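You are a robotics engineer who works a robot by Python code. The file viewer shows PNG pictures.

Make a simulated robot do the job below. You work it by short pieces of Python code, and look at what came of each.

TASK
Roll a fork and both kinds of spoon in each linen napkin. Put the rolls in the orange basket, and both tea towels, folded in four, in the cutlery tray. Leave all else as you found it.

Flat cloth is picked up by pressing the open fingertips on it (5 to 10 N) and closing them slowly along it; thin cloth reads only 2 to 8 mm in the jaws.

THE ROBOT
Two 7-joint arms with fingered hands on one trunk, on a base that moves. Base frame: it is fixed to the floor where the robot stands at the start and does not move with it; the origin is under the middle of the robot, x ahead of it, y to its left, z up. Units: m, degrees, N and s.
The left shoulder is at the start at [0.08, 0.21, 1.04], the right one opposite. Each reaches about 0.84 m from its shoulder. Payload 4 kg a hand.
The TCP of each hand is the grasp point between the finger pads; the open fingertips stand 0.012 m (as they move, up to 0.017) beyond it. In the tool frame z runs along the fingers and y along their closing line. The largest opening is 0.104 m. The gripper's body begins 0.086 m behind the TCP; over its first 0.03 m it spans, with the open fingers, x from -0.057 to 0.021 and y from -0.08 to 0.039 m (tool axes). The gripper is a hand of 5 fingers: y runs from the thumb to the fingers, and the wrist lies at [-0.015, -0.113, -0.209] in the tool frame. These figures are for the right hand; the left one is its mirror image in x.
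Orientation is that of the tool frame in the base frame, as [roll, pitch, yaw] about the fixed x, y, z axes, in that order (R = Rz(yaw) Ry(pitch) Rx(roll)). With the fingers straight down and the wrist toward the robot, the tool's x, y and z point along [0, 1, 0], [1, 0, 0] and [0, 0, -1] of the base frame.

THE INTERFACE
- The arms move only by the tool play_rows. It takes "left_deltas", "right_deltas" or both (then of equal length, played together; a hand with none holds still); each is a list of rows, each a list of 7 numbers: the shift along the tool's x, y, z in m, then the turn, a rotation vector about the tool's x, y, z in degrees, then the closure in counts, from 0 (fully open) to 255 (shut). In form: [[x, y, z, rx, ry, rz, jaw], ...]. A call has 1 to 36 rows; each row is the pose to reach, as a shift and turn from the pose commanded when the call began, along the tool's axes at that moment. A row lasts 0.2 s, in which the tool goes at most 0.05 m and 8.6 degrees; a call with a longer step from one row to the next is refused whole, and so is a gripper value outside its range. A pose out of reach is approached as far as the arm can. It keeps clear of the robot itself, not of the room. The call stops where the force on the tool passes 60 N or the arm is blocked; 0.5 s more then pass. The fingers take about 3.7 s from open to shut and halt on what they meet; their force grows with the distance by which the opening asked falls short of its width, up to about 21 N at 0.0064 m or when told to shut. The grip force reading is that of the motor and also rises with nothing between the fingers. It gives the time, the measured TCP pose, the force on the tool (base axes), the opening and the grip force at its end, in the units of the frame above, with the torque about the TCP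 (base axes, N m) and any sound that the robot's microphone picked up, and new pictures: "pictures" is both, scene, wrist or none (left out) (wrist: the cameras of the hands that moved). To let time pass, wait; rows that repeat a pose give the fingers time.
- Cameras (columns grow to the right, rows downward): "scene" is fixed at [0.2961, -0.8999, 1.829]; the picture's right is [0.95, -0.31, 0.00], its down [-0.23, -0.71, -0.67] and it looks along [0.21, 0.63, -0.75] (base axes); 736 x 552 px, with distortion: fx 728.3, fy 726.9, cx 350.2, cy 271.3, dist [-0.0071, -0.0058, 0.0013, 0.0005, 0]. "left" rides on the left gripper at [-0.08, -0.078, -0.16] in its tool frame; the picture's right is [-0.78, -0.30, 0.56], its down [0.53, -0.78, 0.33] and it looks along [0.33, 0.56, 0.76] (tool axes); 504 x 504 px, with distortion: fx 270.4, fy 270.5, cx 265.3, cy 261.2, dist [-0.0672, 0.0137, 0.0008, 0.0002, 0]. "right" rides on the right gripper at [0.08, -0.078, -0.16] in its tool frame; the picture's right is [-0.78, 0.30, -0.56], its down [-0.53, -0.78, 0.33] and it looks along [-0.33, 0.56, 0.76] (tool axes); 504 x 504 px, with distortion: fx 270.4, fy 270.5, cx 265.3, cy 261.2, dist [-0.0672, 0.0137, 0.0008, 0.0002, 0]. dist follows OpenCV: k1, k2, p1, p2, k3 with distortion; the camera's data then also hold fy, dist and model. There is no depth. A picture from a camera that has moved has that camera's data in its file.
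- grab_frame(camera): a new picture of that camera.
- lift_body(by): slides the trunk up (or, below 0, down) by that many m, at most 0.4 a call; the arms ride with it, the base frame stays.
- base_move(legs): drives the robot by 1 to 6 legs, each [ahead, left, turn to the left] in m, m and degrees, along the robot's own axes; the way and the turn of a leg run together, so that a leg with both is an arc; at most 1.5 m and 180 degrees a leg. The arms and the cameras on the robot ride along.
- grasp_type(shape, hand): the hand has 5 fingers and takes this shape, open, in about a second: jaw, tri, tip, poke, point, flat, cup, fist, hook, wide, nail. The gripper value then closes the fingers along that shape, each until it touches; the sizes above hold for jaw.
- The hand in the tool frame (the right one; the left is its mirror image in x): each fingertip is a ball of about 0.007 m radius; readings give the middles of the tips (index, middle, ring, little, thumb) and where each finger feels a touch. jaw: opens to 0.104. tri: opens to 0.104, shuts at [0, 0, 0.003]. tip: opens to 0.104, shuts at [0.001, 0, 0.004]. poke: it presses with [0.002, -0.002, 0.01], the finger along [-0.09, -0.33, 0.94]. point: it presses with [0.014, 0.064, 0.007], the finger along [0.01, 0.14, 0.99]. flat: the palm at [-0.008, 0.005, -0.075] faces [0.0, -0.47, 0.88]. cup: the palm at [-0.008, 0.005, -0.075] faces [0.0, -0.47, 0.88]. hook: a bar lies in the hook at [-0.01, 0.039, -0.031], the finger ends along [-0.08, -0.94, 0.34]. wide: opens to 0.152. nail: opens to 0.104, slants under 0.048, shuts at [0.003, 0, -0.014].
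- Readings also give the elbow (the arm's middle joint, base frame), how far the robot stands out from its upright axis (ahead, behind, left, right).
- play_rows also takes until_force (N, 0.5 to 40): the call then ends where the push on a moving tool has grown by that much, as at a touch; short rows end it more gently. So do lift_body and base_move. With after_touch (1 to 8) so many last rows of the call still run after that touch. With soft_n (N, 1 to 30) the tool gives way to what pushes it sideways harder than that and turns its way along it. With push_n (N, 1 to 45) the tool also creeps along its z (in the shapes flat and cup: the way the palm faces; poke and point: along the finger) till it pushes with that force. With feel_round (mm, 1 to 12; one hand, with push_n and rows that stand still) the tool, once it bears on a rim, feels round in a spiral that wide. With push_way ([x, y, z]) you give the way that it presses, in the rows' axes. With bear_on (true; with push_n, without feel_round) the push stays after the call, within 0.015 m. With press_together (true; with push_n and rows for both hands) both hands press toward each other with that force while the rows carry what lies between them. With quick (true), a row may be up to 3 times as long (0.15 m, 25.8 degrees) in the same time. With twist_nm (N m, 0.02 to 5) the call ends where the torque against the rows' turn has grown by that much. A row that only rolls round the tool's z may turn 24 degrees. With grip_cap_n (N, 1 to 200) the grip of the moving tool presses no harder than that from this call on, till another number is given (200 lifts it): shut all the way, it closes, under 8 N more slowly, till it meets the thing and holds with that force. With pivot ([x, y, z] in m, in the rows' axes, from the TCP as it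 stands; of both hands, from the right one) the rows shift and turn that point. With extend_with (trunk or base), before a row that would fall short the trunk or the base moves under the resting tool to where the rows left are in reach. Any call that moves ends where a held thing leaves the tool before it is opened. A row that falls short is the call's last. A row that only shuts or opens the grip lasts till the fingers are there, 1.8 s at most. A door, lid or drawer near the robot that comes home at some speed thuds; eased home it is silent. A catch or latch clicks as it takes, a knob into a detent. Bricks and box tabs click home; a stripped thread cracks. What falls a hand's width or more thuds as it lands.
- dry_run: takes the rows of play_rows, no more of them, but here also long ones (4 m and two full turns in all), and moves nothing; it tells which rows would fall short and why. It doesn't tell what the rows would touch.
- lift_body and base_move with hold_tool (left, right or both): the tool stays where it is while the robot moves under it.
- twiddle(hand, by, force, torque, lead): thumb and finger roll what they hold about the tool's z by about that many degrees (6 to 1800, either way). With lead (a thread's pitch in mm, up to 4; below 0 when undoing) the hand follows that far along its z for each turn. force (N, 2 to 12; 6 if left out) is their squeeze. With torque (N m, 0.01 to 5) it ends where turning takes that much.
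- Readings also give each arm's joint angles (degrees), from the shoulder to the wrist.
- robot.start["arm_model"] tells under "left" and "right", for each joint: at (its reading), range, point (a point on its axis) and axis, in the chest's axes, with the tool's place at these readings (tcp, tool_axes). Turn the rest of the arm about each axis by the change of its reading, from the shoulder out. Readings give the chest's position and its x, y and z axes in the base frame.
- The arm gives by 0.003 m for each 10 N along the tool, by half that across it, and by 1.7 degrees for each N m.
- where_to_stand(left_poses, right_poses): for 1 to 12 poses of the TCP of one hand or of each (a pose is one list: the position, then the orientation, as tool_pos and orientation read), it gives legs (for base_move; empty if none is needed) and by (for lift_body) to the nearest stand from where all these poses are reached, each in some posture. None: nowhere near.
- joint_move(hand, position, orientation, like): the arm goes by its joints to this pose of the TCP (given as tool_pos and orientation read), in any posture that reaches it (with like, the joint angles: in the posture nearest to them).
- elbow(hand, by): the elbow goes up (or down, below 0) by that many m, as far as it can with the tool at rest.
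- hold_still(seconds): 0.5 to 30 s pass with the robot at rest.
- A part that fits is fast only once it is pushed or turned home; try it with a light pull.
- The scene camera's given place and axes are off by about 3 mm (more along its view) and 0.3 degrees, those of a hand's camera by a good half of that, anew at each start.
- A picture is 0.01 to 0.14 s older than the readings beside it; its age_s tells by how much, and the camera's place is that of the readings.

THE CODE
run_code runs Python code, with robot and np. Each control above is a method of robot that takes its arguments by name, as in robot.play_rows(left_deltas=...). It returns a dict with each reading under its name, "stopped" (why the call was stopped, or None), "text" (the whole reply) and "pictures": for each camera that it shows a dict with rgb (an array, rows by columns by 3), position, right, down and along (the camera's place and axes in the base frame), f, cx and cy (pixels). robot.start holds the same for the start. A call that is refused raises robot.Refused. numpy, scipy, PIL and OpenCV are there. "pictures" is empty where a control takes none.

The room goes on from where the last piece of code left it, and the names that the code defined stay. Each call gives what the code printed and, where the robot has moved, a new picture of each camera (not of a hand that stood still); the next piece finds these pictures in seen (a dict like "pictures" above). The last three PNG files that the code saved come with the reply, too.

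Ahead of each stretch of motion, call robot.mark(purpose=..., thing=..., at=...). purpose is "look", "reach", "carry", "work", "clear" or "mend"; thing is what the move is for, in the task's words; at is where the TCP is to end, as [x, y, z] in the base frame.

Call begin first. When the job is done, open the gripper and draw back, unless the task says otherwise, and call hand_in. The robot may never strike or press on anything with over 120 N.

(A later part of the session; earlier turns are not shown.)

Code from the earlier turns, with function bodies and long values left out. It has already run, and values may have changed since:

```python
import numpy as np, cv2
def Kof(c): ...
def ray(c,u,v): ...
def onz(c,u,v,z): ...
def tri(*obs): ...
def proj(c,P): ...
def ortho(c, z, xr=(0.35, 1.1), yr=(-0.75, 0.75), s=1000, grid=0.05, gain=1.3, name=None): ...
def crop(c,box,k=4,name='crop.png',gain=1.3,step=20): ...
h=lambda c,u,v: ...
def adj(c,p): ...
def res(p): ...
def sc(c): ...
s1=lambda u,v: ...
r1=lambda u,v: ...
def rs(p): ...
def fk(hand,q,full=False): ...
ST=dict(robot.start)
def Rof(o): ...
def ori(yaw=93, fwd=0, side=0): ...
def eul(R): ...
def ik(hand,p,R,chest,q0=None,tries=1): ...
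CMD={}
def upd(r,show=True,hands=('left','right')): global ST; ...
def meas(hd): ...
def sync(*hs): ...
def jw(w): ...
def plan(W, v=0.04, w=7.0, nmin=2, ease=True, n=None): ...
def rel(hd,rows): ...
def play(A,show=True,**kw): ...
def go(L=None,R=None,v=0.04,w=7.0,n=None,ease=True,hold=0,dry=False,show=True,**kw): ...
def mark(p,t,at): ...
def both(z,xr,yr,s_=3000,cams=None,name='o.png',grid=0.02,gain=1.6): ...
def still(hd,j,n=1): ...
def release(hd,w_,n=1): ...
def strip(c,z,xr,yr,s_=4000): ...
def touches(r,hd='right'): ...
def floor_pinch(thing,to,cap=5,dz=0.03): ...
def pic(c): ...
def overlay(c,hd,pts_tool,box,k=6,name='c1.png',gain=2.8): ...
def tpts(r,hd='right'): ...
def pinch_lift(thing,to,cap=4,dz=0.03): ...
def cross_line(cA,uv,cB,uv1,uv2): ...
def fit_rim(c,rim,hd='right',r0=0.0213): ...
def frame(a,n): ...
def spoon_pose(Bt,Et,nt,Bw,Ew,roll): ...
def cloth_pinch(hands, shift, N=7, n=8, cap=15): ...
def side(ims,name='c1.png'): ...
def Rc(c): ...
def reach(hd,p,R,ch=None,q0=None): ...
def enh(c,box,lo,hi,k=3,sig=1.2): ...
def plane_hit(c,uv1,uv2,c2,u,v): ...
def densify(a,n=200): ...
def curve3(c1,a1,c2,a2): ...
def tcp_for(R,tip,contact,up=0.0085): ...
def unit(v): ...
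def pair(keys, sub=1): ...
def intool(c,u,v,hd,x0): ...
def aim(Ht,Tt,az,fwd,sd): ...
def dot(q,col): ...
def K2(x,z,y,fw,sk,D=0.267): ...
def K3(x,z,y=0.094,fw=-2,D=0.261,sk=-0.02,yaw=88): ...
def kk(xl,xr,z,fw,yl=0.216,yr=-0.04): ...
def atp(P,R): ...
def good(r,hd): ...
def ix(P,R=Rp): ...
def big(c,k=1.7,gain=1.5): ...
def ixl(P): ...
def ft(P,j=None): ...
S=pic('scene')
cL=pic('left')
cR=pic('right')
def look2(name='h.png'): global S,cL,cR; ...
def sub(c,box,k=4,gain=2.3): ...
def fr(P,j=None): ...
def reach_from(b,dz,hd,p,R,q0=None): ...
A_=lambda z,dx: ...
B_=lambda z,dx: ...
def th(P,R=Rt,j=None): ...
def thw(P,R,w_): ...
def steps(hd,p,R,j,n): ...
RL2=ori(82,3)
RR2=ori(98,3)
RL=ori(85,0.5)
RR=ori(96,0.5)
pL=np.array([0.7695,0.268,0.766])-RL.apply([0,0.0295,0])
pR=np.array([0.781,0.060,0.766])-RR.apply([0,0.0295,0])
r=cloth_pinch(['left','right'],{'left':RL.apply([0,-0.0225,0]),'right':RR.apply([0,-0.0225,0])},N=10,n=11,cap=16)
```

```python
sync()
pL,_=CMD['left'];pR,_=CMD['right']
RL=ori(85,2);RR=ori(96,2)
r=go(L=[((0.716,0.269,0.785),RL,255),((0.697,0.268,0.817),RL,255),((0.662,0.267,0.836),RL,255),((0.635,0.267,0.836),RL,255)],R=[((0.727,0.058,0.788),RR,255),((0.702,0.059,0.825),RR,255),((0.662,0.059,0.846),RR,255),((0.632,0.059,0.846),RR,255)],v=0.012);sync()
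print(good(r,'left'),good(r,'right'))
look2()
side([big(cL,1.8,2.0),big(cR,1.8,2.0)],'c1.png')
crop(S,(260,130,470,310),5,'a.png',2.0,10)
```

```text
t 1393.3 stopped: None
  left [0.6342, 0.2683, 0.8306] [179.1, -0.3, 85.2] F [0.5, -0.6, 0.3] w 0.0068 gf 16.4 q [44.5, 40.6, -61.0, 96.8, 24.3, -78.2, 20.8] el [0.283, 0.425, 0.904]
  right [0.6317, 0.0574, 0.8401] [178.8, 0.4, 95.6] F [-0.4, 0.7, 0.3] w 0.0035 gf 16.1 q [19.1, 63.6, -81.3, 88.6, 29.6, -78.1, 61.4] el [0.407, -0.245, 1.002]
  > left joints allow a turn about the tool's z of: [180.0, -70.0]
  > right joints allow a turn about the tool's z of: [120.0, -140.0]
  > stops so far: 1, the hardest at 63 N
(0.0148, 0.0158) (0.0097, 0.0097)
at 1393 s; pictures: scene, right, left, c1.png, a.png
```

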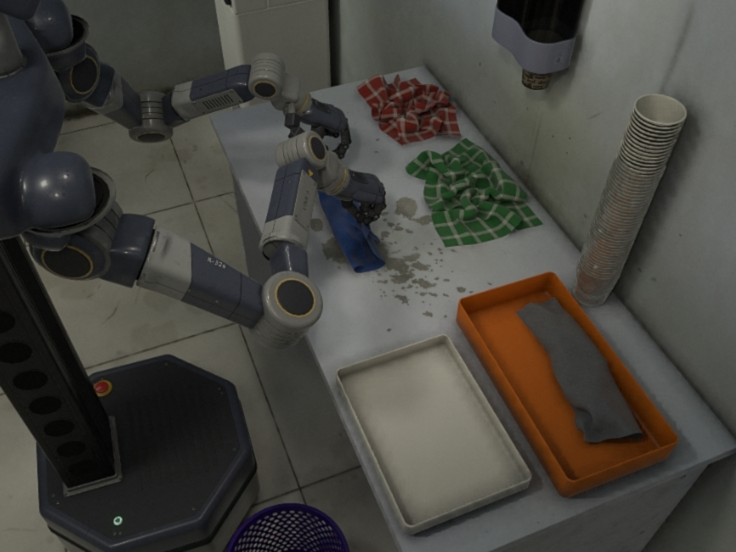

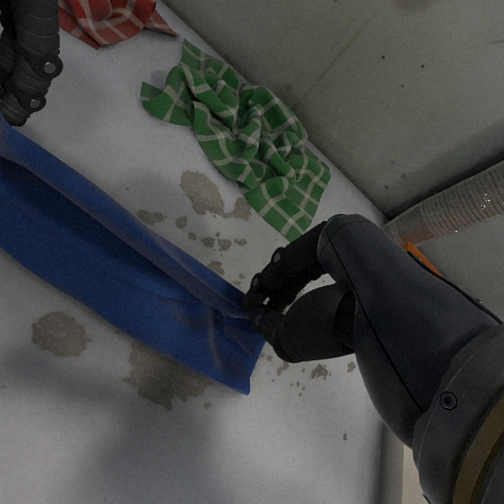

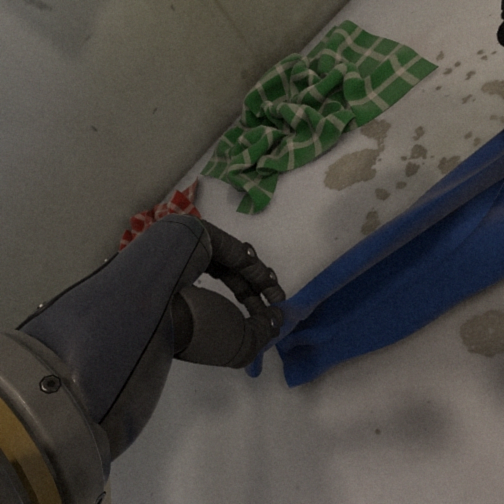

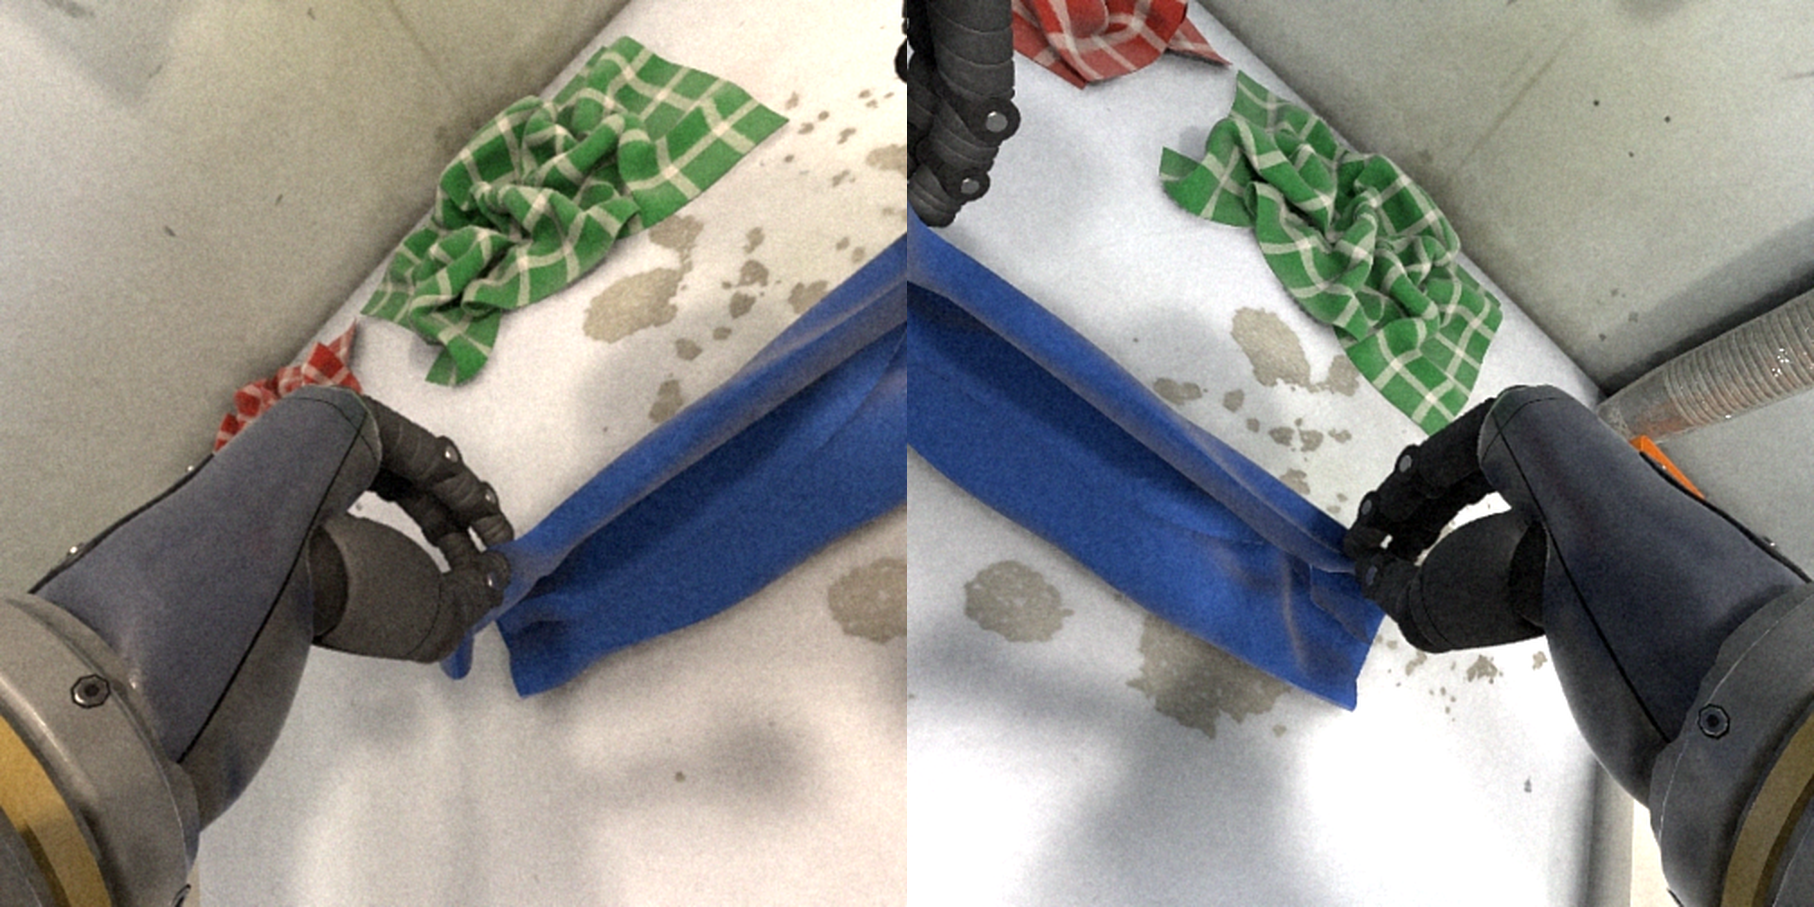

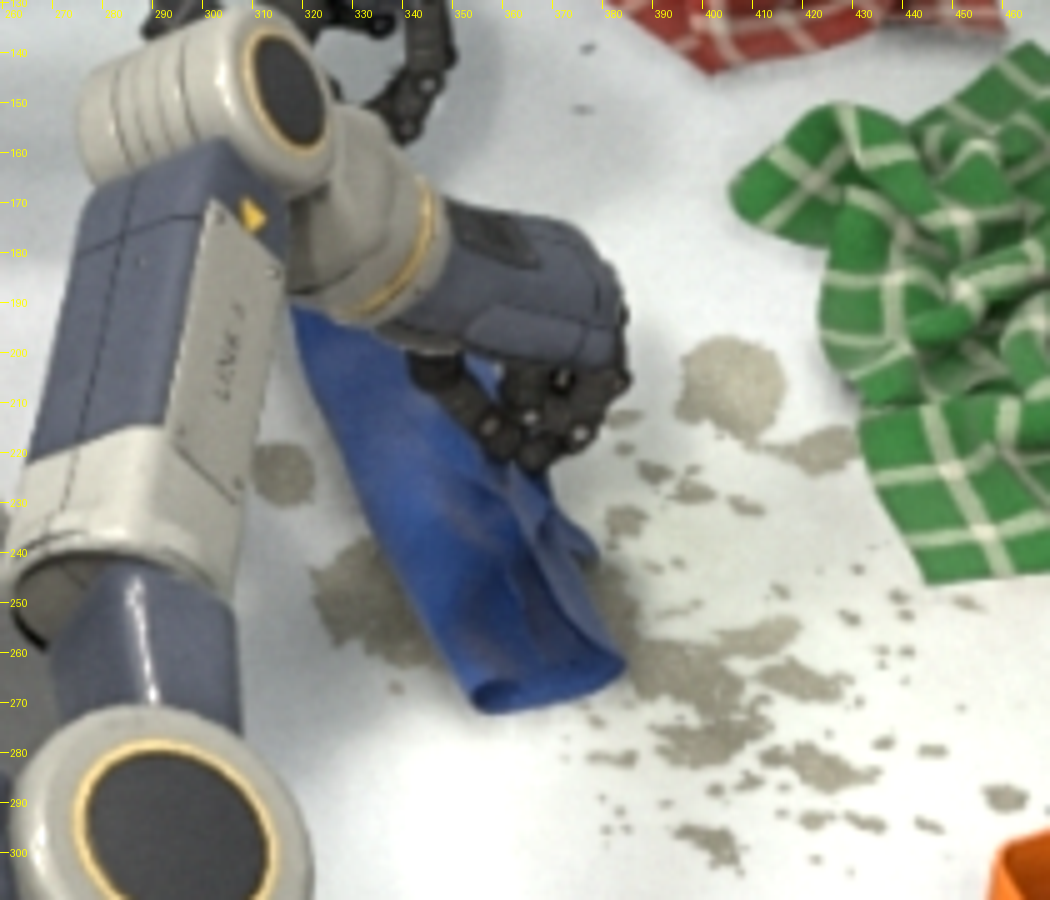

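```python
print(ST['right_fingertips'])
r=go(L=[((0.612,0.267,0.818),RL,255),((0.594,0.266,0.797),RL,255),((0.583,0.266,0.780),RL,255)],R=[((0.608,0.059,0.828),RR,255),((0.589,0.060,0.807),RR,255),((0.578,0.060,0.789),RR,255)],v=0.009);sync()
print(good(r,'left'),good(r,'right'))
look2()
side([big(cL,1.8,2.0),big(cR,1.8,2.0)],'c1.png')
crop(S,(260,130,470,310),5,'a.png',2.0,10)
both(0.765,(0.52,0.72),(-0.03,0.35),s_=3400,cams=[cL,cR],name='o.png',grid=0.02,gain=2.4)
```

```text
[[0.0086, 0.0046, 0.0031], [-0.0101, 0.0062, 0.0018], [-0.0265, -0.0042, -0.0651], [-0.0369, -0.0065, -0.0701], [0.0013, -0.0011, 0.0001]]
t 1396.1 stopped: None
  left [0.5834, 0.266, 0.7792] [178.0, 0.0, 85.0] F [-0.2, 0.7, 1.6] w 0.0068 gf 16.2 q [58.7, 24.7, -71.1, 104.0, 15.2, -72.6, 14.6] el [0.207, 0.393, 0.863]
  right [0.5779, 0.0594, 0.7884] [178.2, 0.2, 96.2] F [-0.5, 0.0, -0.7] w 0.0035 gf 15.8 q [23.8, 55.1, -90.3, 96.1, 19.3, -77.5, 68.2] el [0.378, -0.257, 0.967]
  > left joints allow a turn about the tool's z of: [200.0, -80.0]
  > right joints allow a turn about the tool's z of: [130.0, -200.0]
  > stops so far: 1, the hardest at 63 N
(0.0148, 0.015) (0.0097, 0.0097)
at 1396 s; pictures: scene, right, left, c1.png, a.png, o.png
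```

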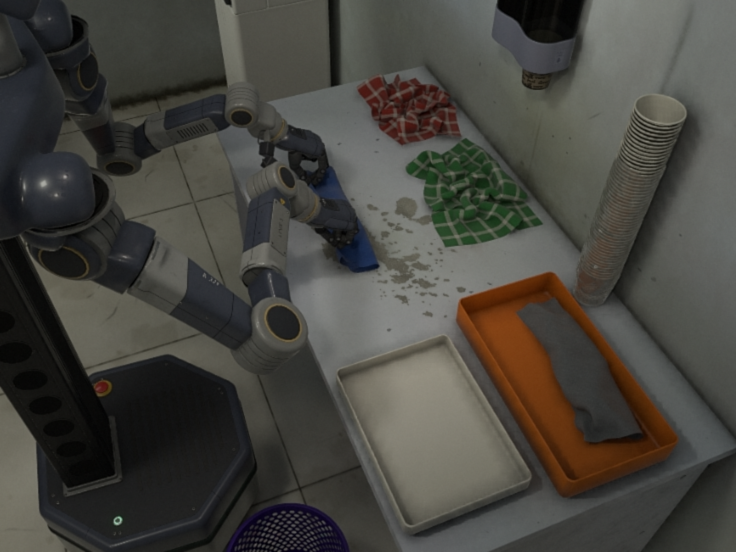

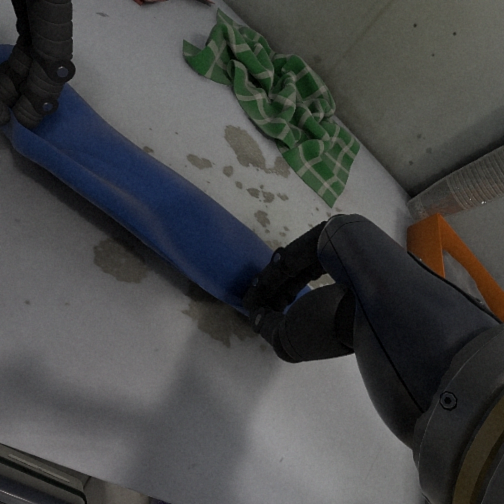

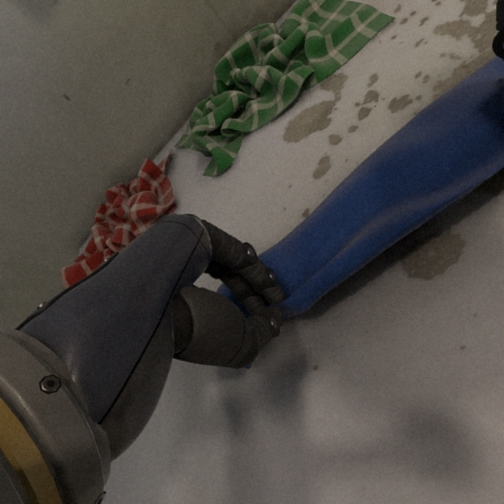

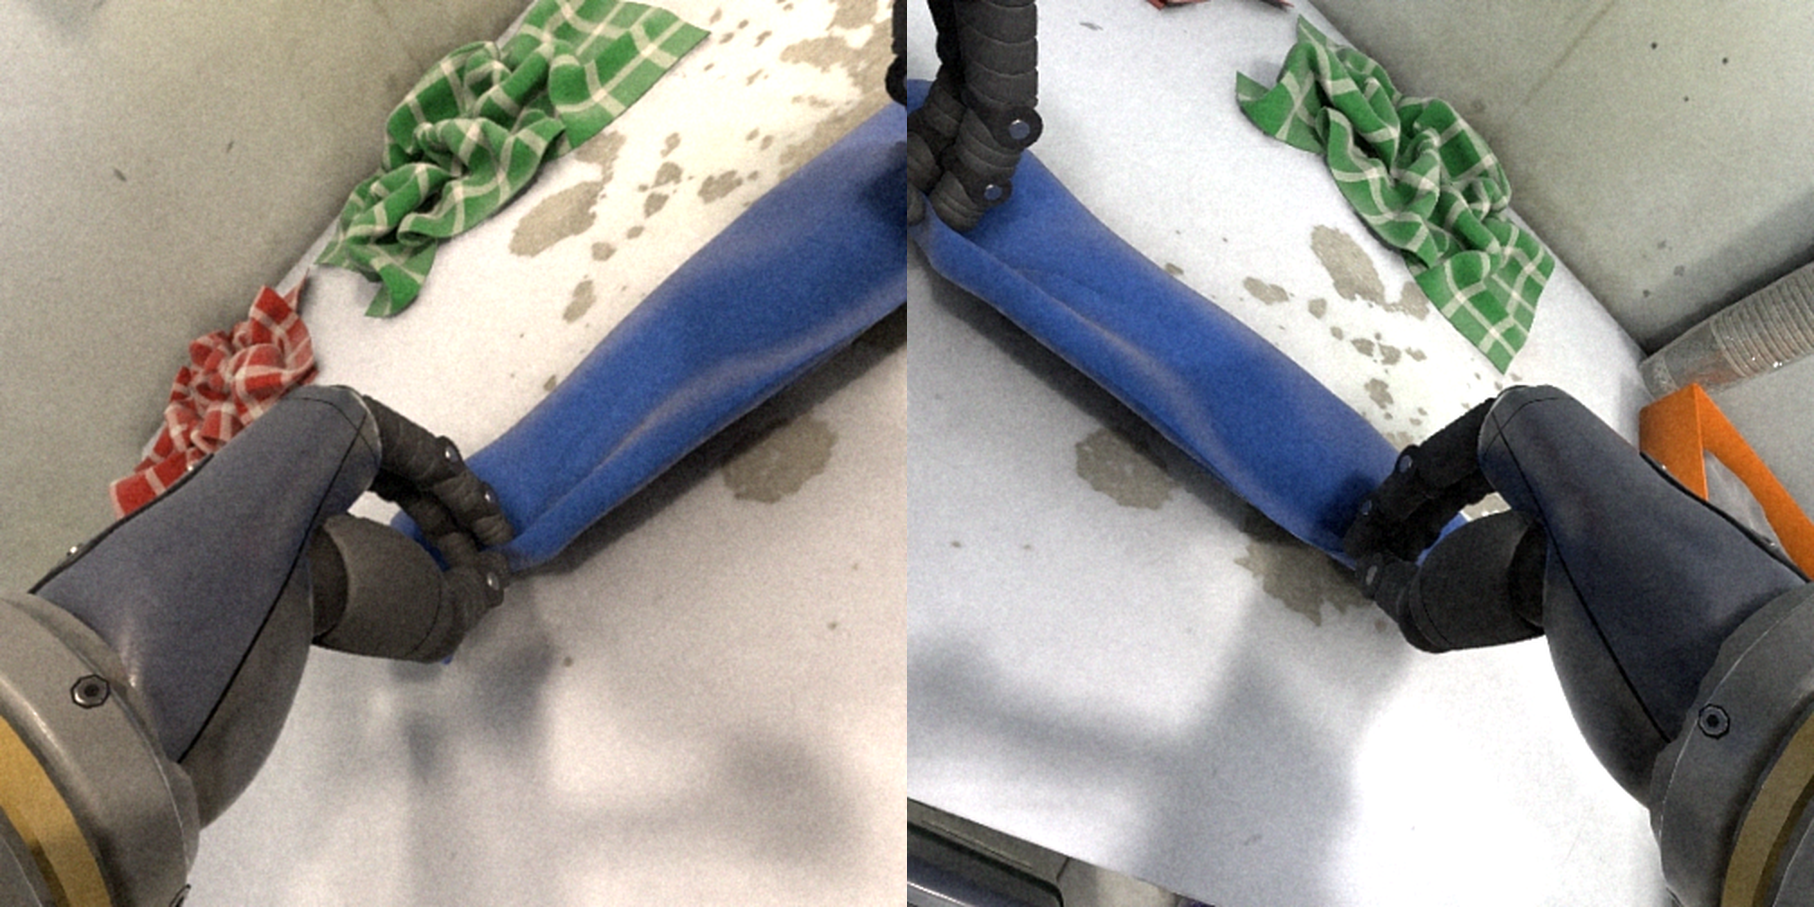

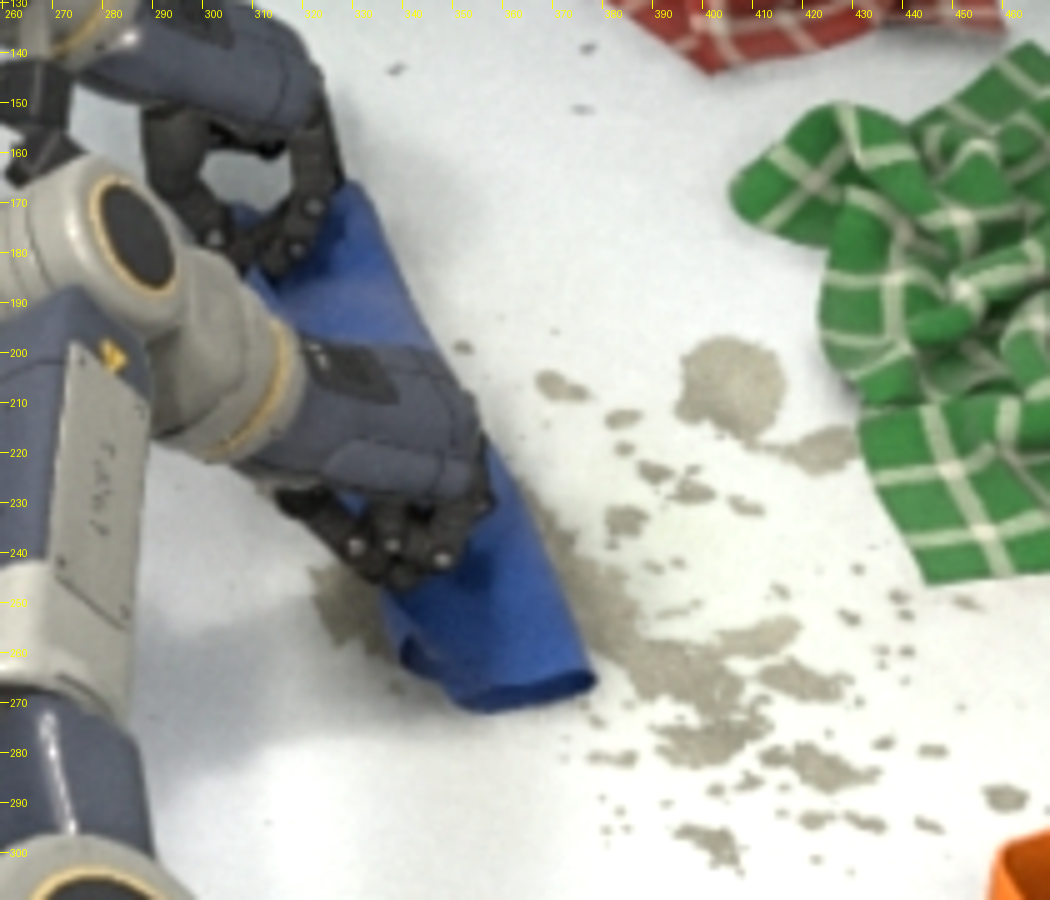

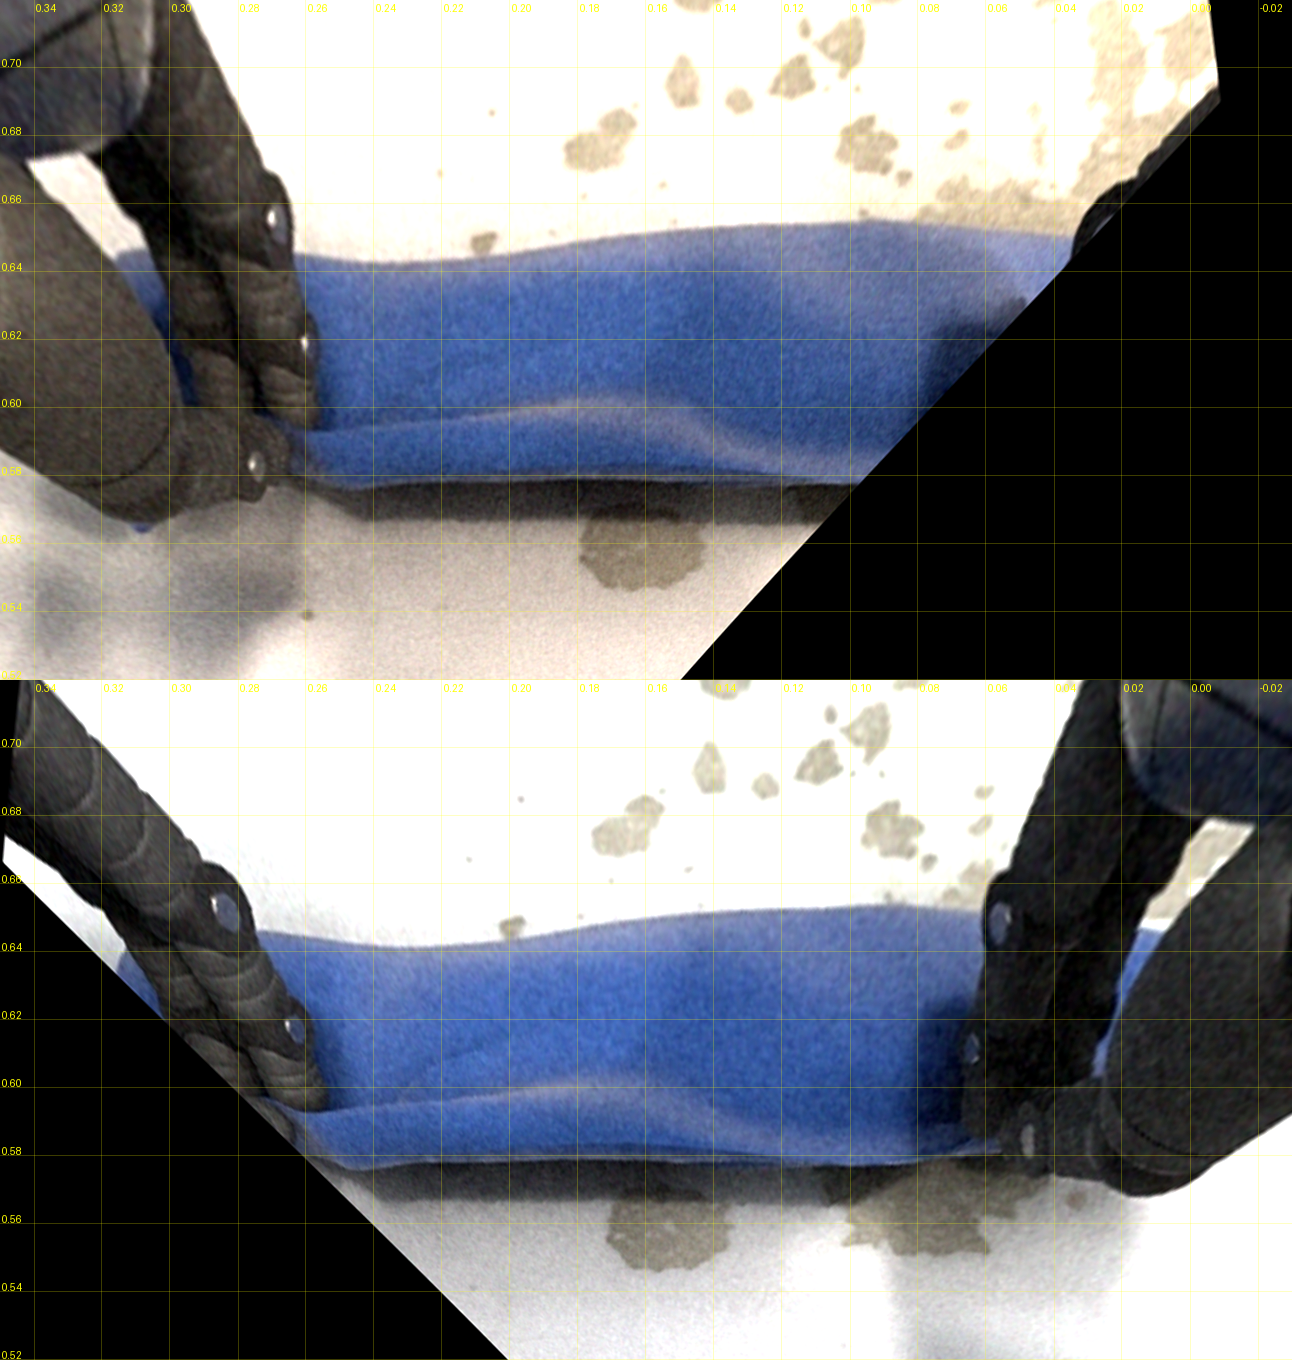

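```python
r=go(L=[((0.573,0.266,0.772),RL,255),((0.567,0.266,0.768),RL,255)],R=[((0.569,0.060,0.778),RR,255),((0.563,0.060,0.769),RR,255)],v=0.006);sync()
print(good(r,'left'),good(r,'right'))
look2()
side([crop(cL,(180,40,504,400),3,None,2.4,20),crop(cR,(0,40,324,400),3,None,2.4,20)],'c1.png')
crop(S,(280,150,400,290),7,'a.png',2.2,10)
both(0.765,(0.52,0.72),(-0.03,0.35),s_=3400,cams=[cL,cR],name='o.png',grid=0.02,gain=2.4)
```

```text
t 1398.1 stopped: None
  left [0.5667, 0.266, 0.7682] [178.0, 0.0, 85.0] F [-0.9, 0.2, 0.4] w 0.0068 gf 16.1 q [64.8, 18.9, -74.4, 106.1, 12.3, -71.8, 10.6] el [0.183, 0.372, 0.853]
  right [0.564, 0.0601, 0.7692] [177.5, -0.1, 96.1] F [-0.9, 1.4, -0.2] w 0.0035 gf 16.1 q [25.4, 51.8, -93.6, 97.1, 14.8, -76.3, 70.3] el [0.366, -0.259, 0.954]
  > left joints allow a turn about the tool's z of: [200.0, -80.0]
  > right joints allow a turn about the tool's z of: [120.0, -210.0]
  > stops so far: 1, the hardest at 63 N
(0.0148, 0.015) (0.0106, 0.0106)
at 1398 s; pictures: scene, right, left, c1.png, a.png, o.png
```

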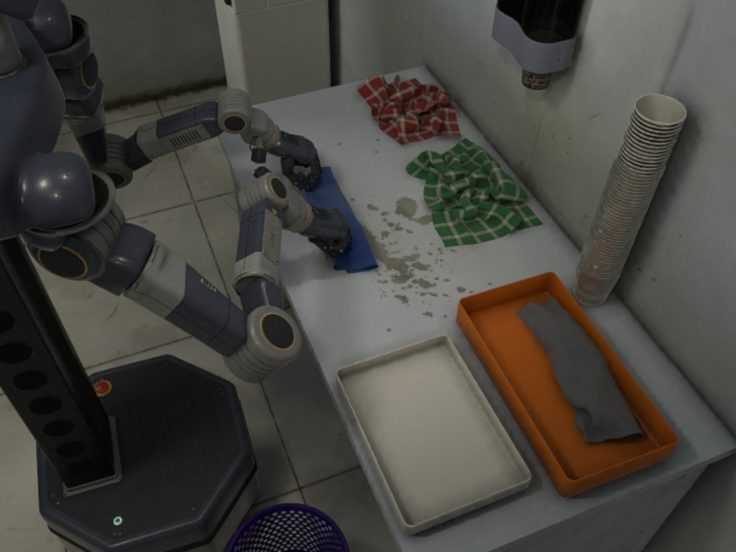

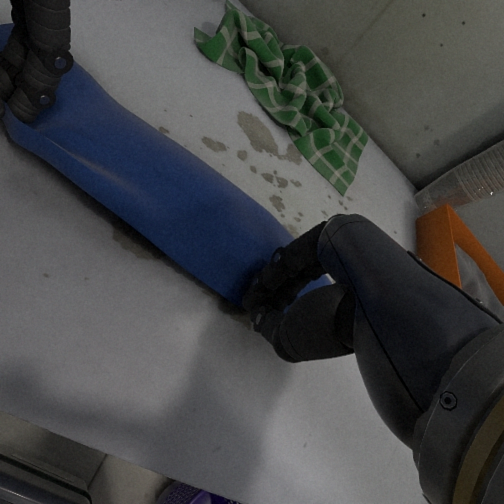

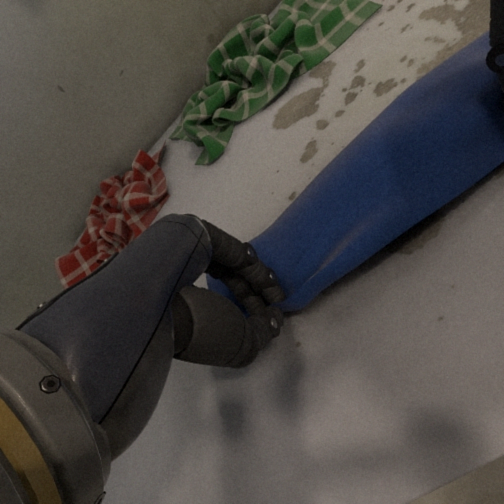

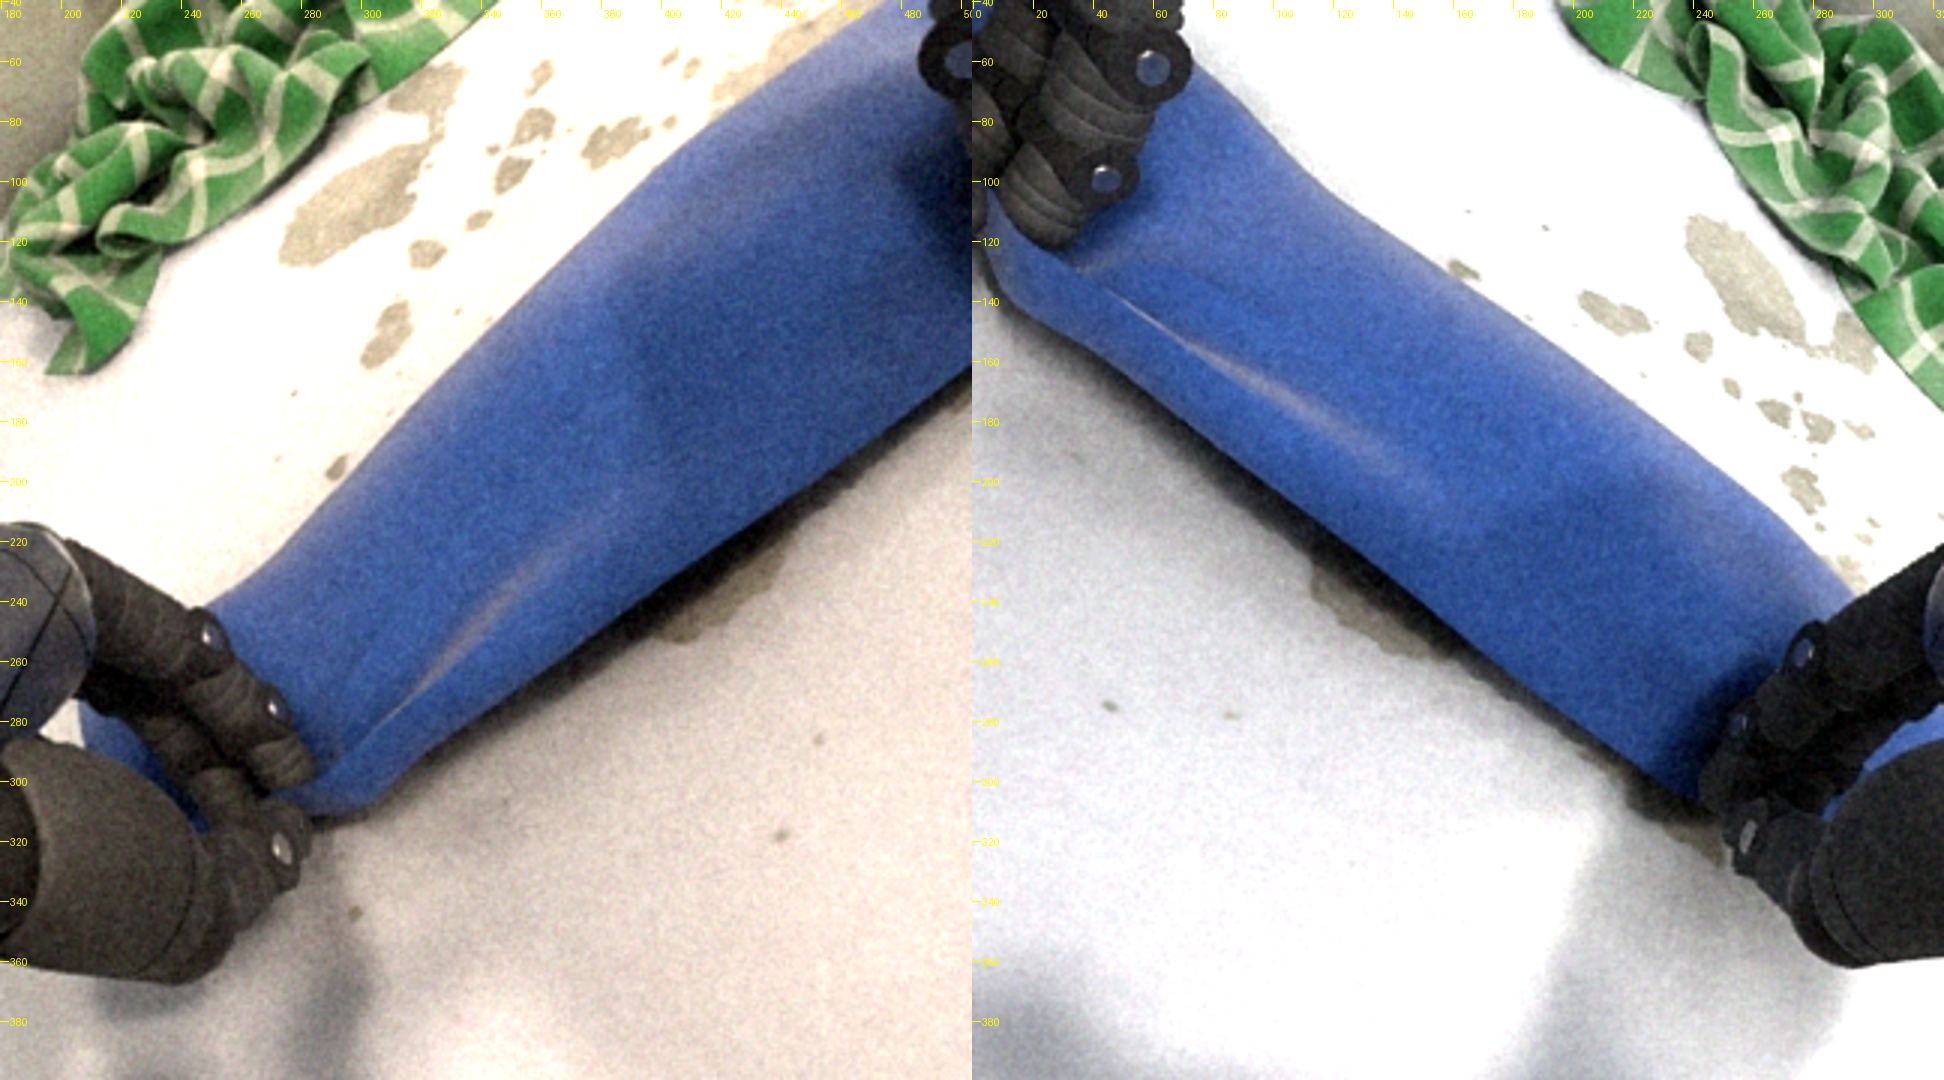

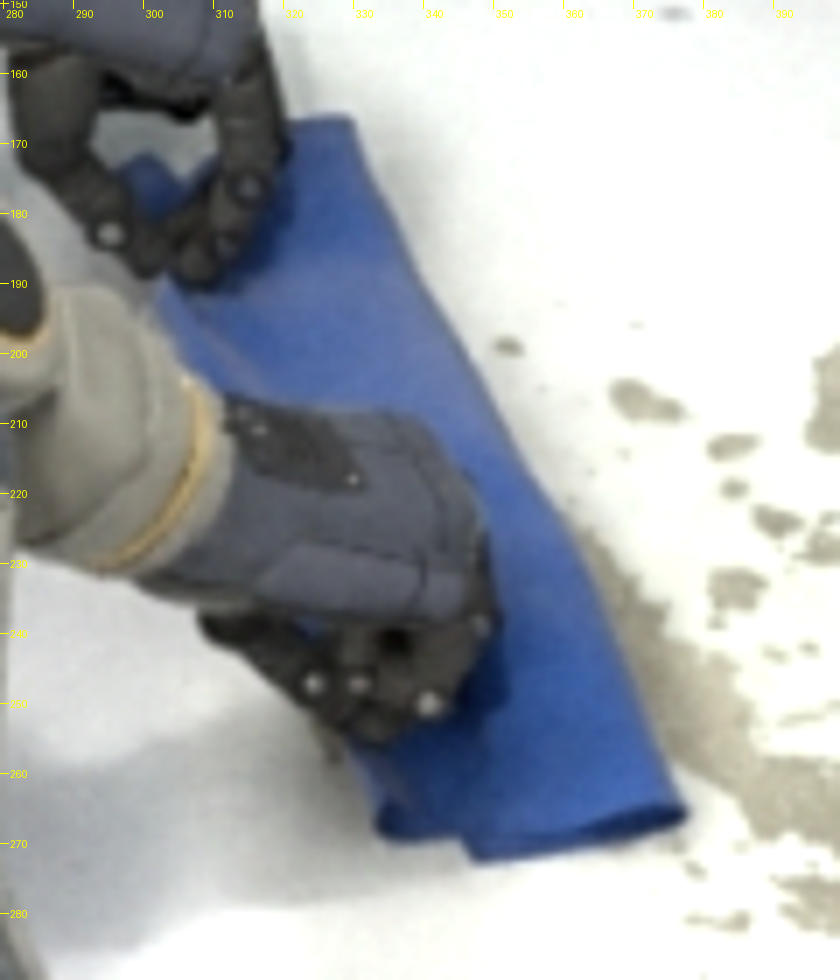

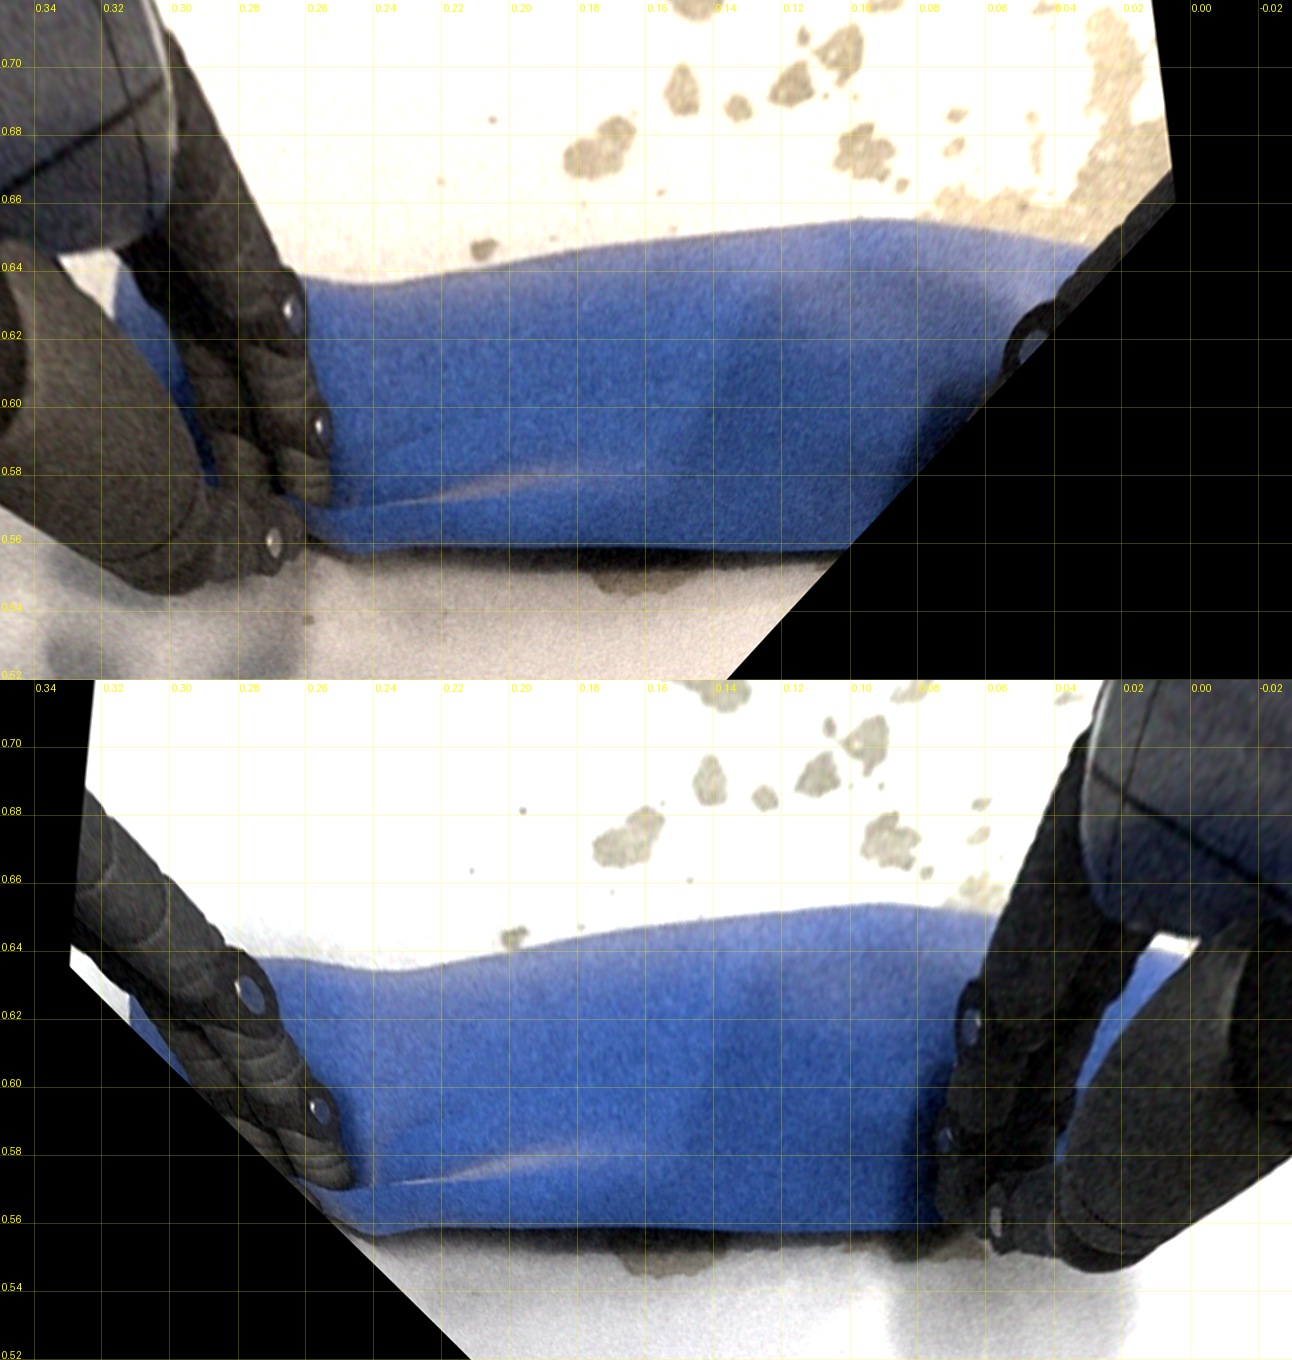

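```python
mark('clear','roll',[0.59,0.02,0.83])
pL,_=CMD['left'];pR,_=CMD['right']
r=play({'left':[(pL+[-0.003*i,0,0.001*i],RL,jw(0.007*i)) for i in range(1,5)],'right':[(pR+[-0.003*i,0,0.001*i],RR,jw(0.007*i)) for i in range(1,5)]},show=False)
pL,_=CMD['left'];pR,_=CMD['right']
RL=ori(86,2);RR=ori(94,2)
r=go(L=[(pL+[0,0,0.03],RL,jw(0.036)),((0.585,0.295,0.825),RL,jw(0.05))],R=[(pR+[0,0,0.03],RR,jw(0.036)),((0.59,0.025,0.825),RR,jw(0.05))],v=0.015)
look2()
side([big(cL,1.8,2.0),big(cR,1.8,2.0)],'c1.png')
crop(S,(280,150,400,290),7,'a.png',2.2,10)
both(0.760,(0.52,0.72),(-0.03,0.35),s_=3400,cams=[cL,cR],name='o.png',grid=0.02,gain=2.4)
```

```text
t 1401.5 stopped: None
  left [0.5853, 0.2944, 0.8253] [178.1, 0.1, 86.0] F [0.4, -0.8, 0.0] w 0.0484 gf 0.0 q [57.6, 31.6, -65.1, 107.5, 22.1, -80.0, 14.7] el [0.226, 0.417, 0.877]
  right [0.5894, 0.0251, 0.825] [178.4, 0.1, 93.9] F [-1.4, 0.6, -1.6] w 0.0482 gf 0.0 q [28.6, 58.4, -86.5, 100.1, 24.4, -81.0, 64.5] el [0.375, -0.279, 0.979]
  > left joints allow a turn about the tool's z of: [200.0, -70.0]
  > right joints allow a turn about the tool's z of: [120.0, -210.0]
  > stops so far: 1, the hardest at 63 N
at 1401 s; pictures: scene, right, left, c1.png, a.png, o.png
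```

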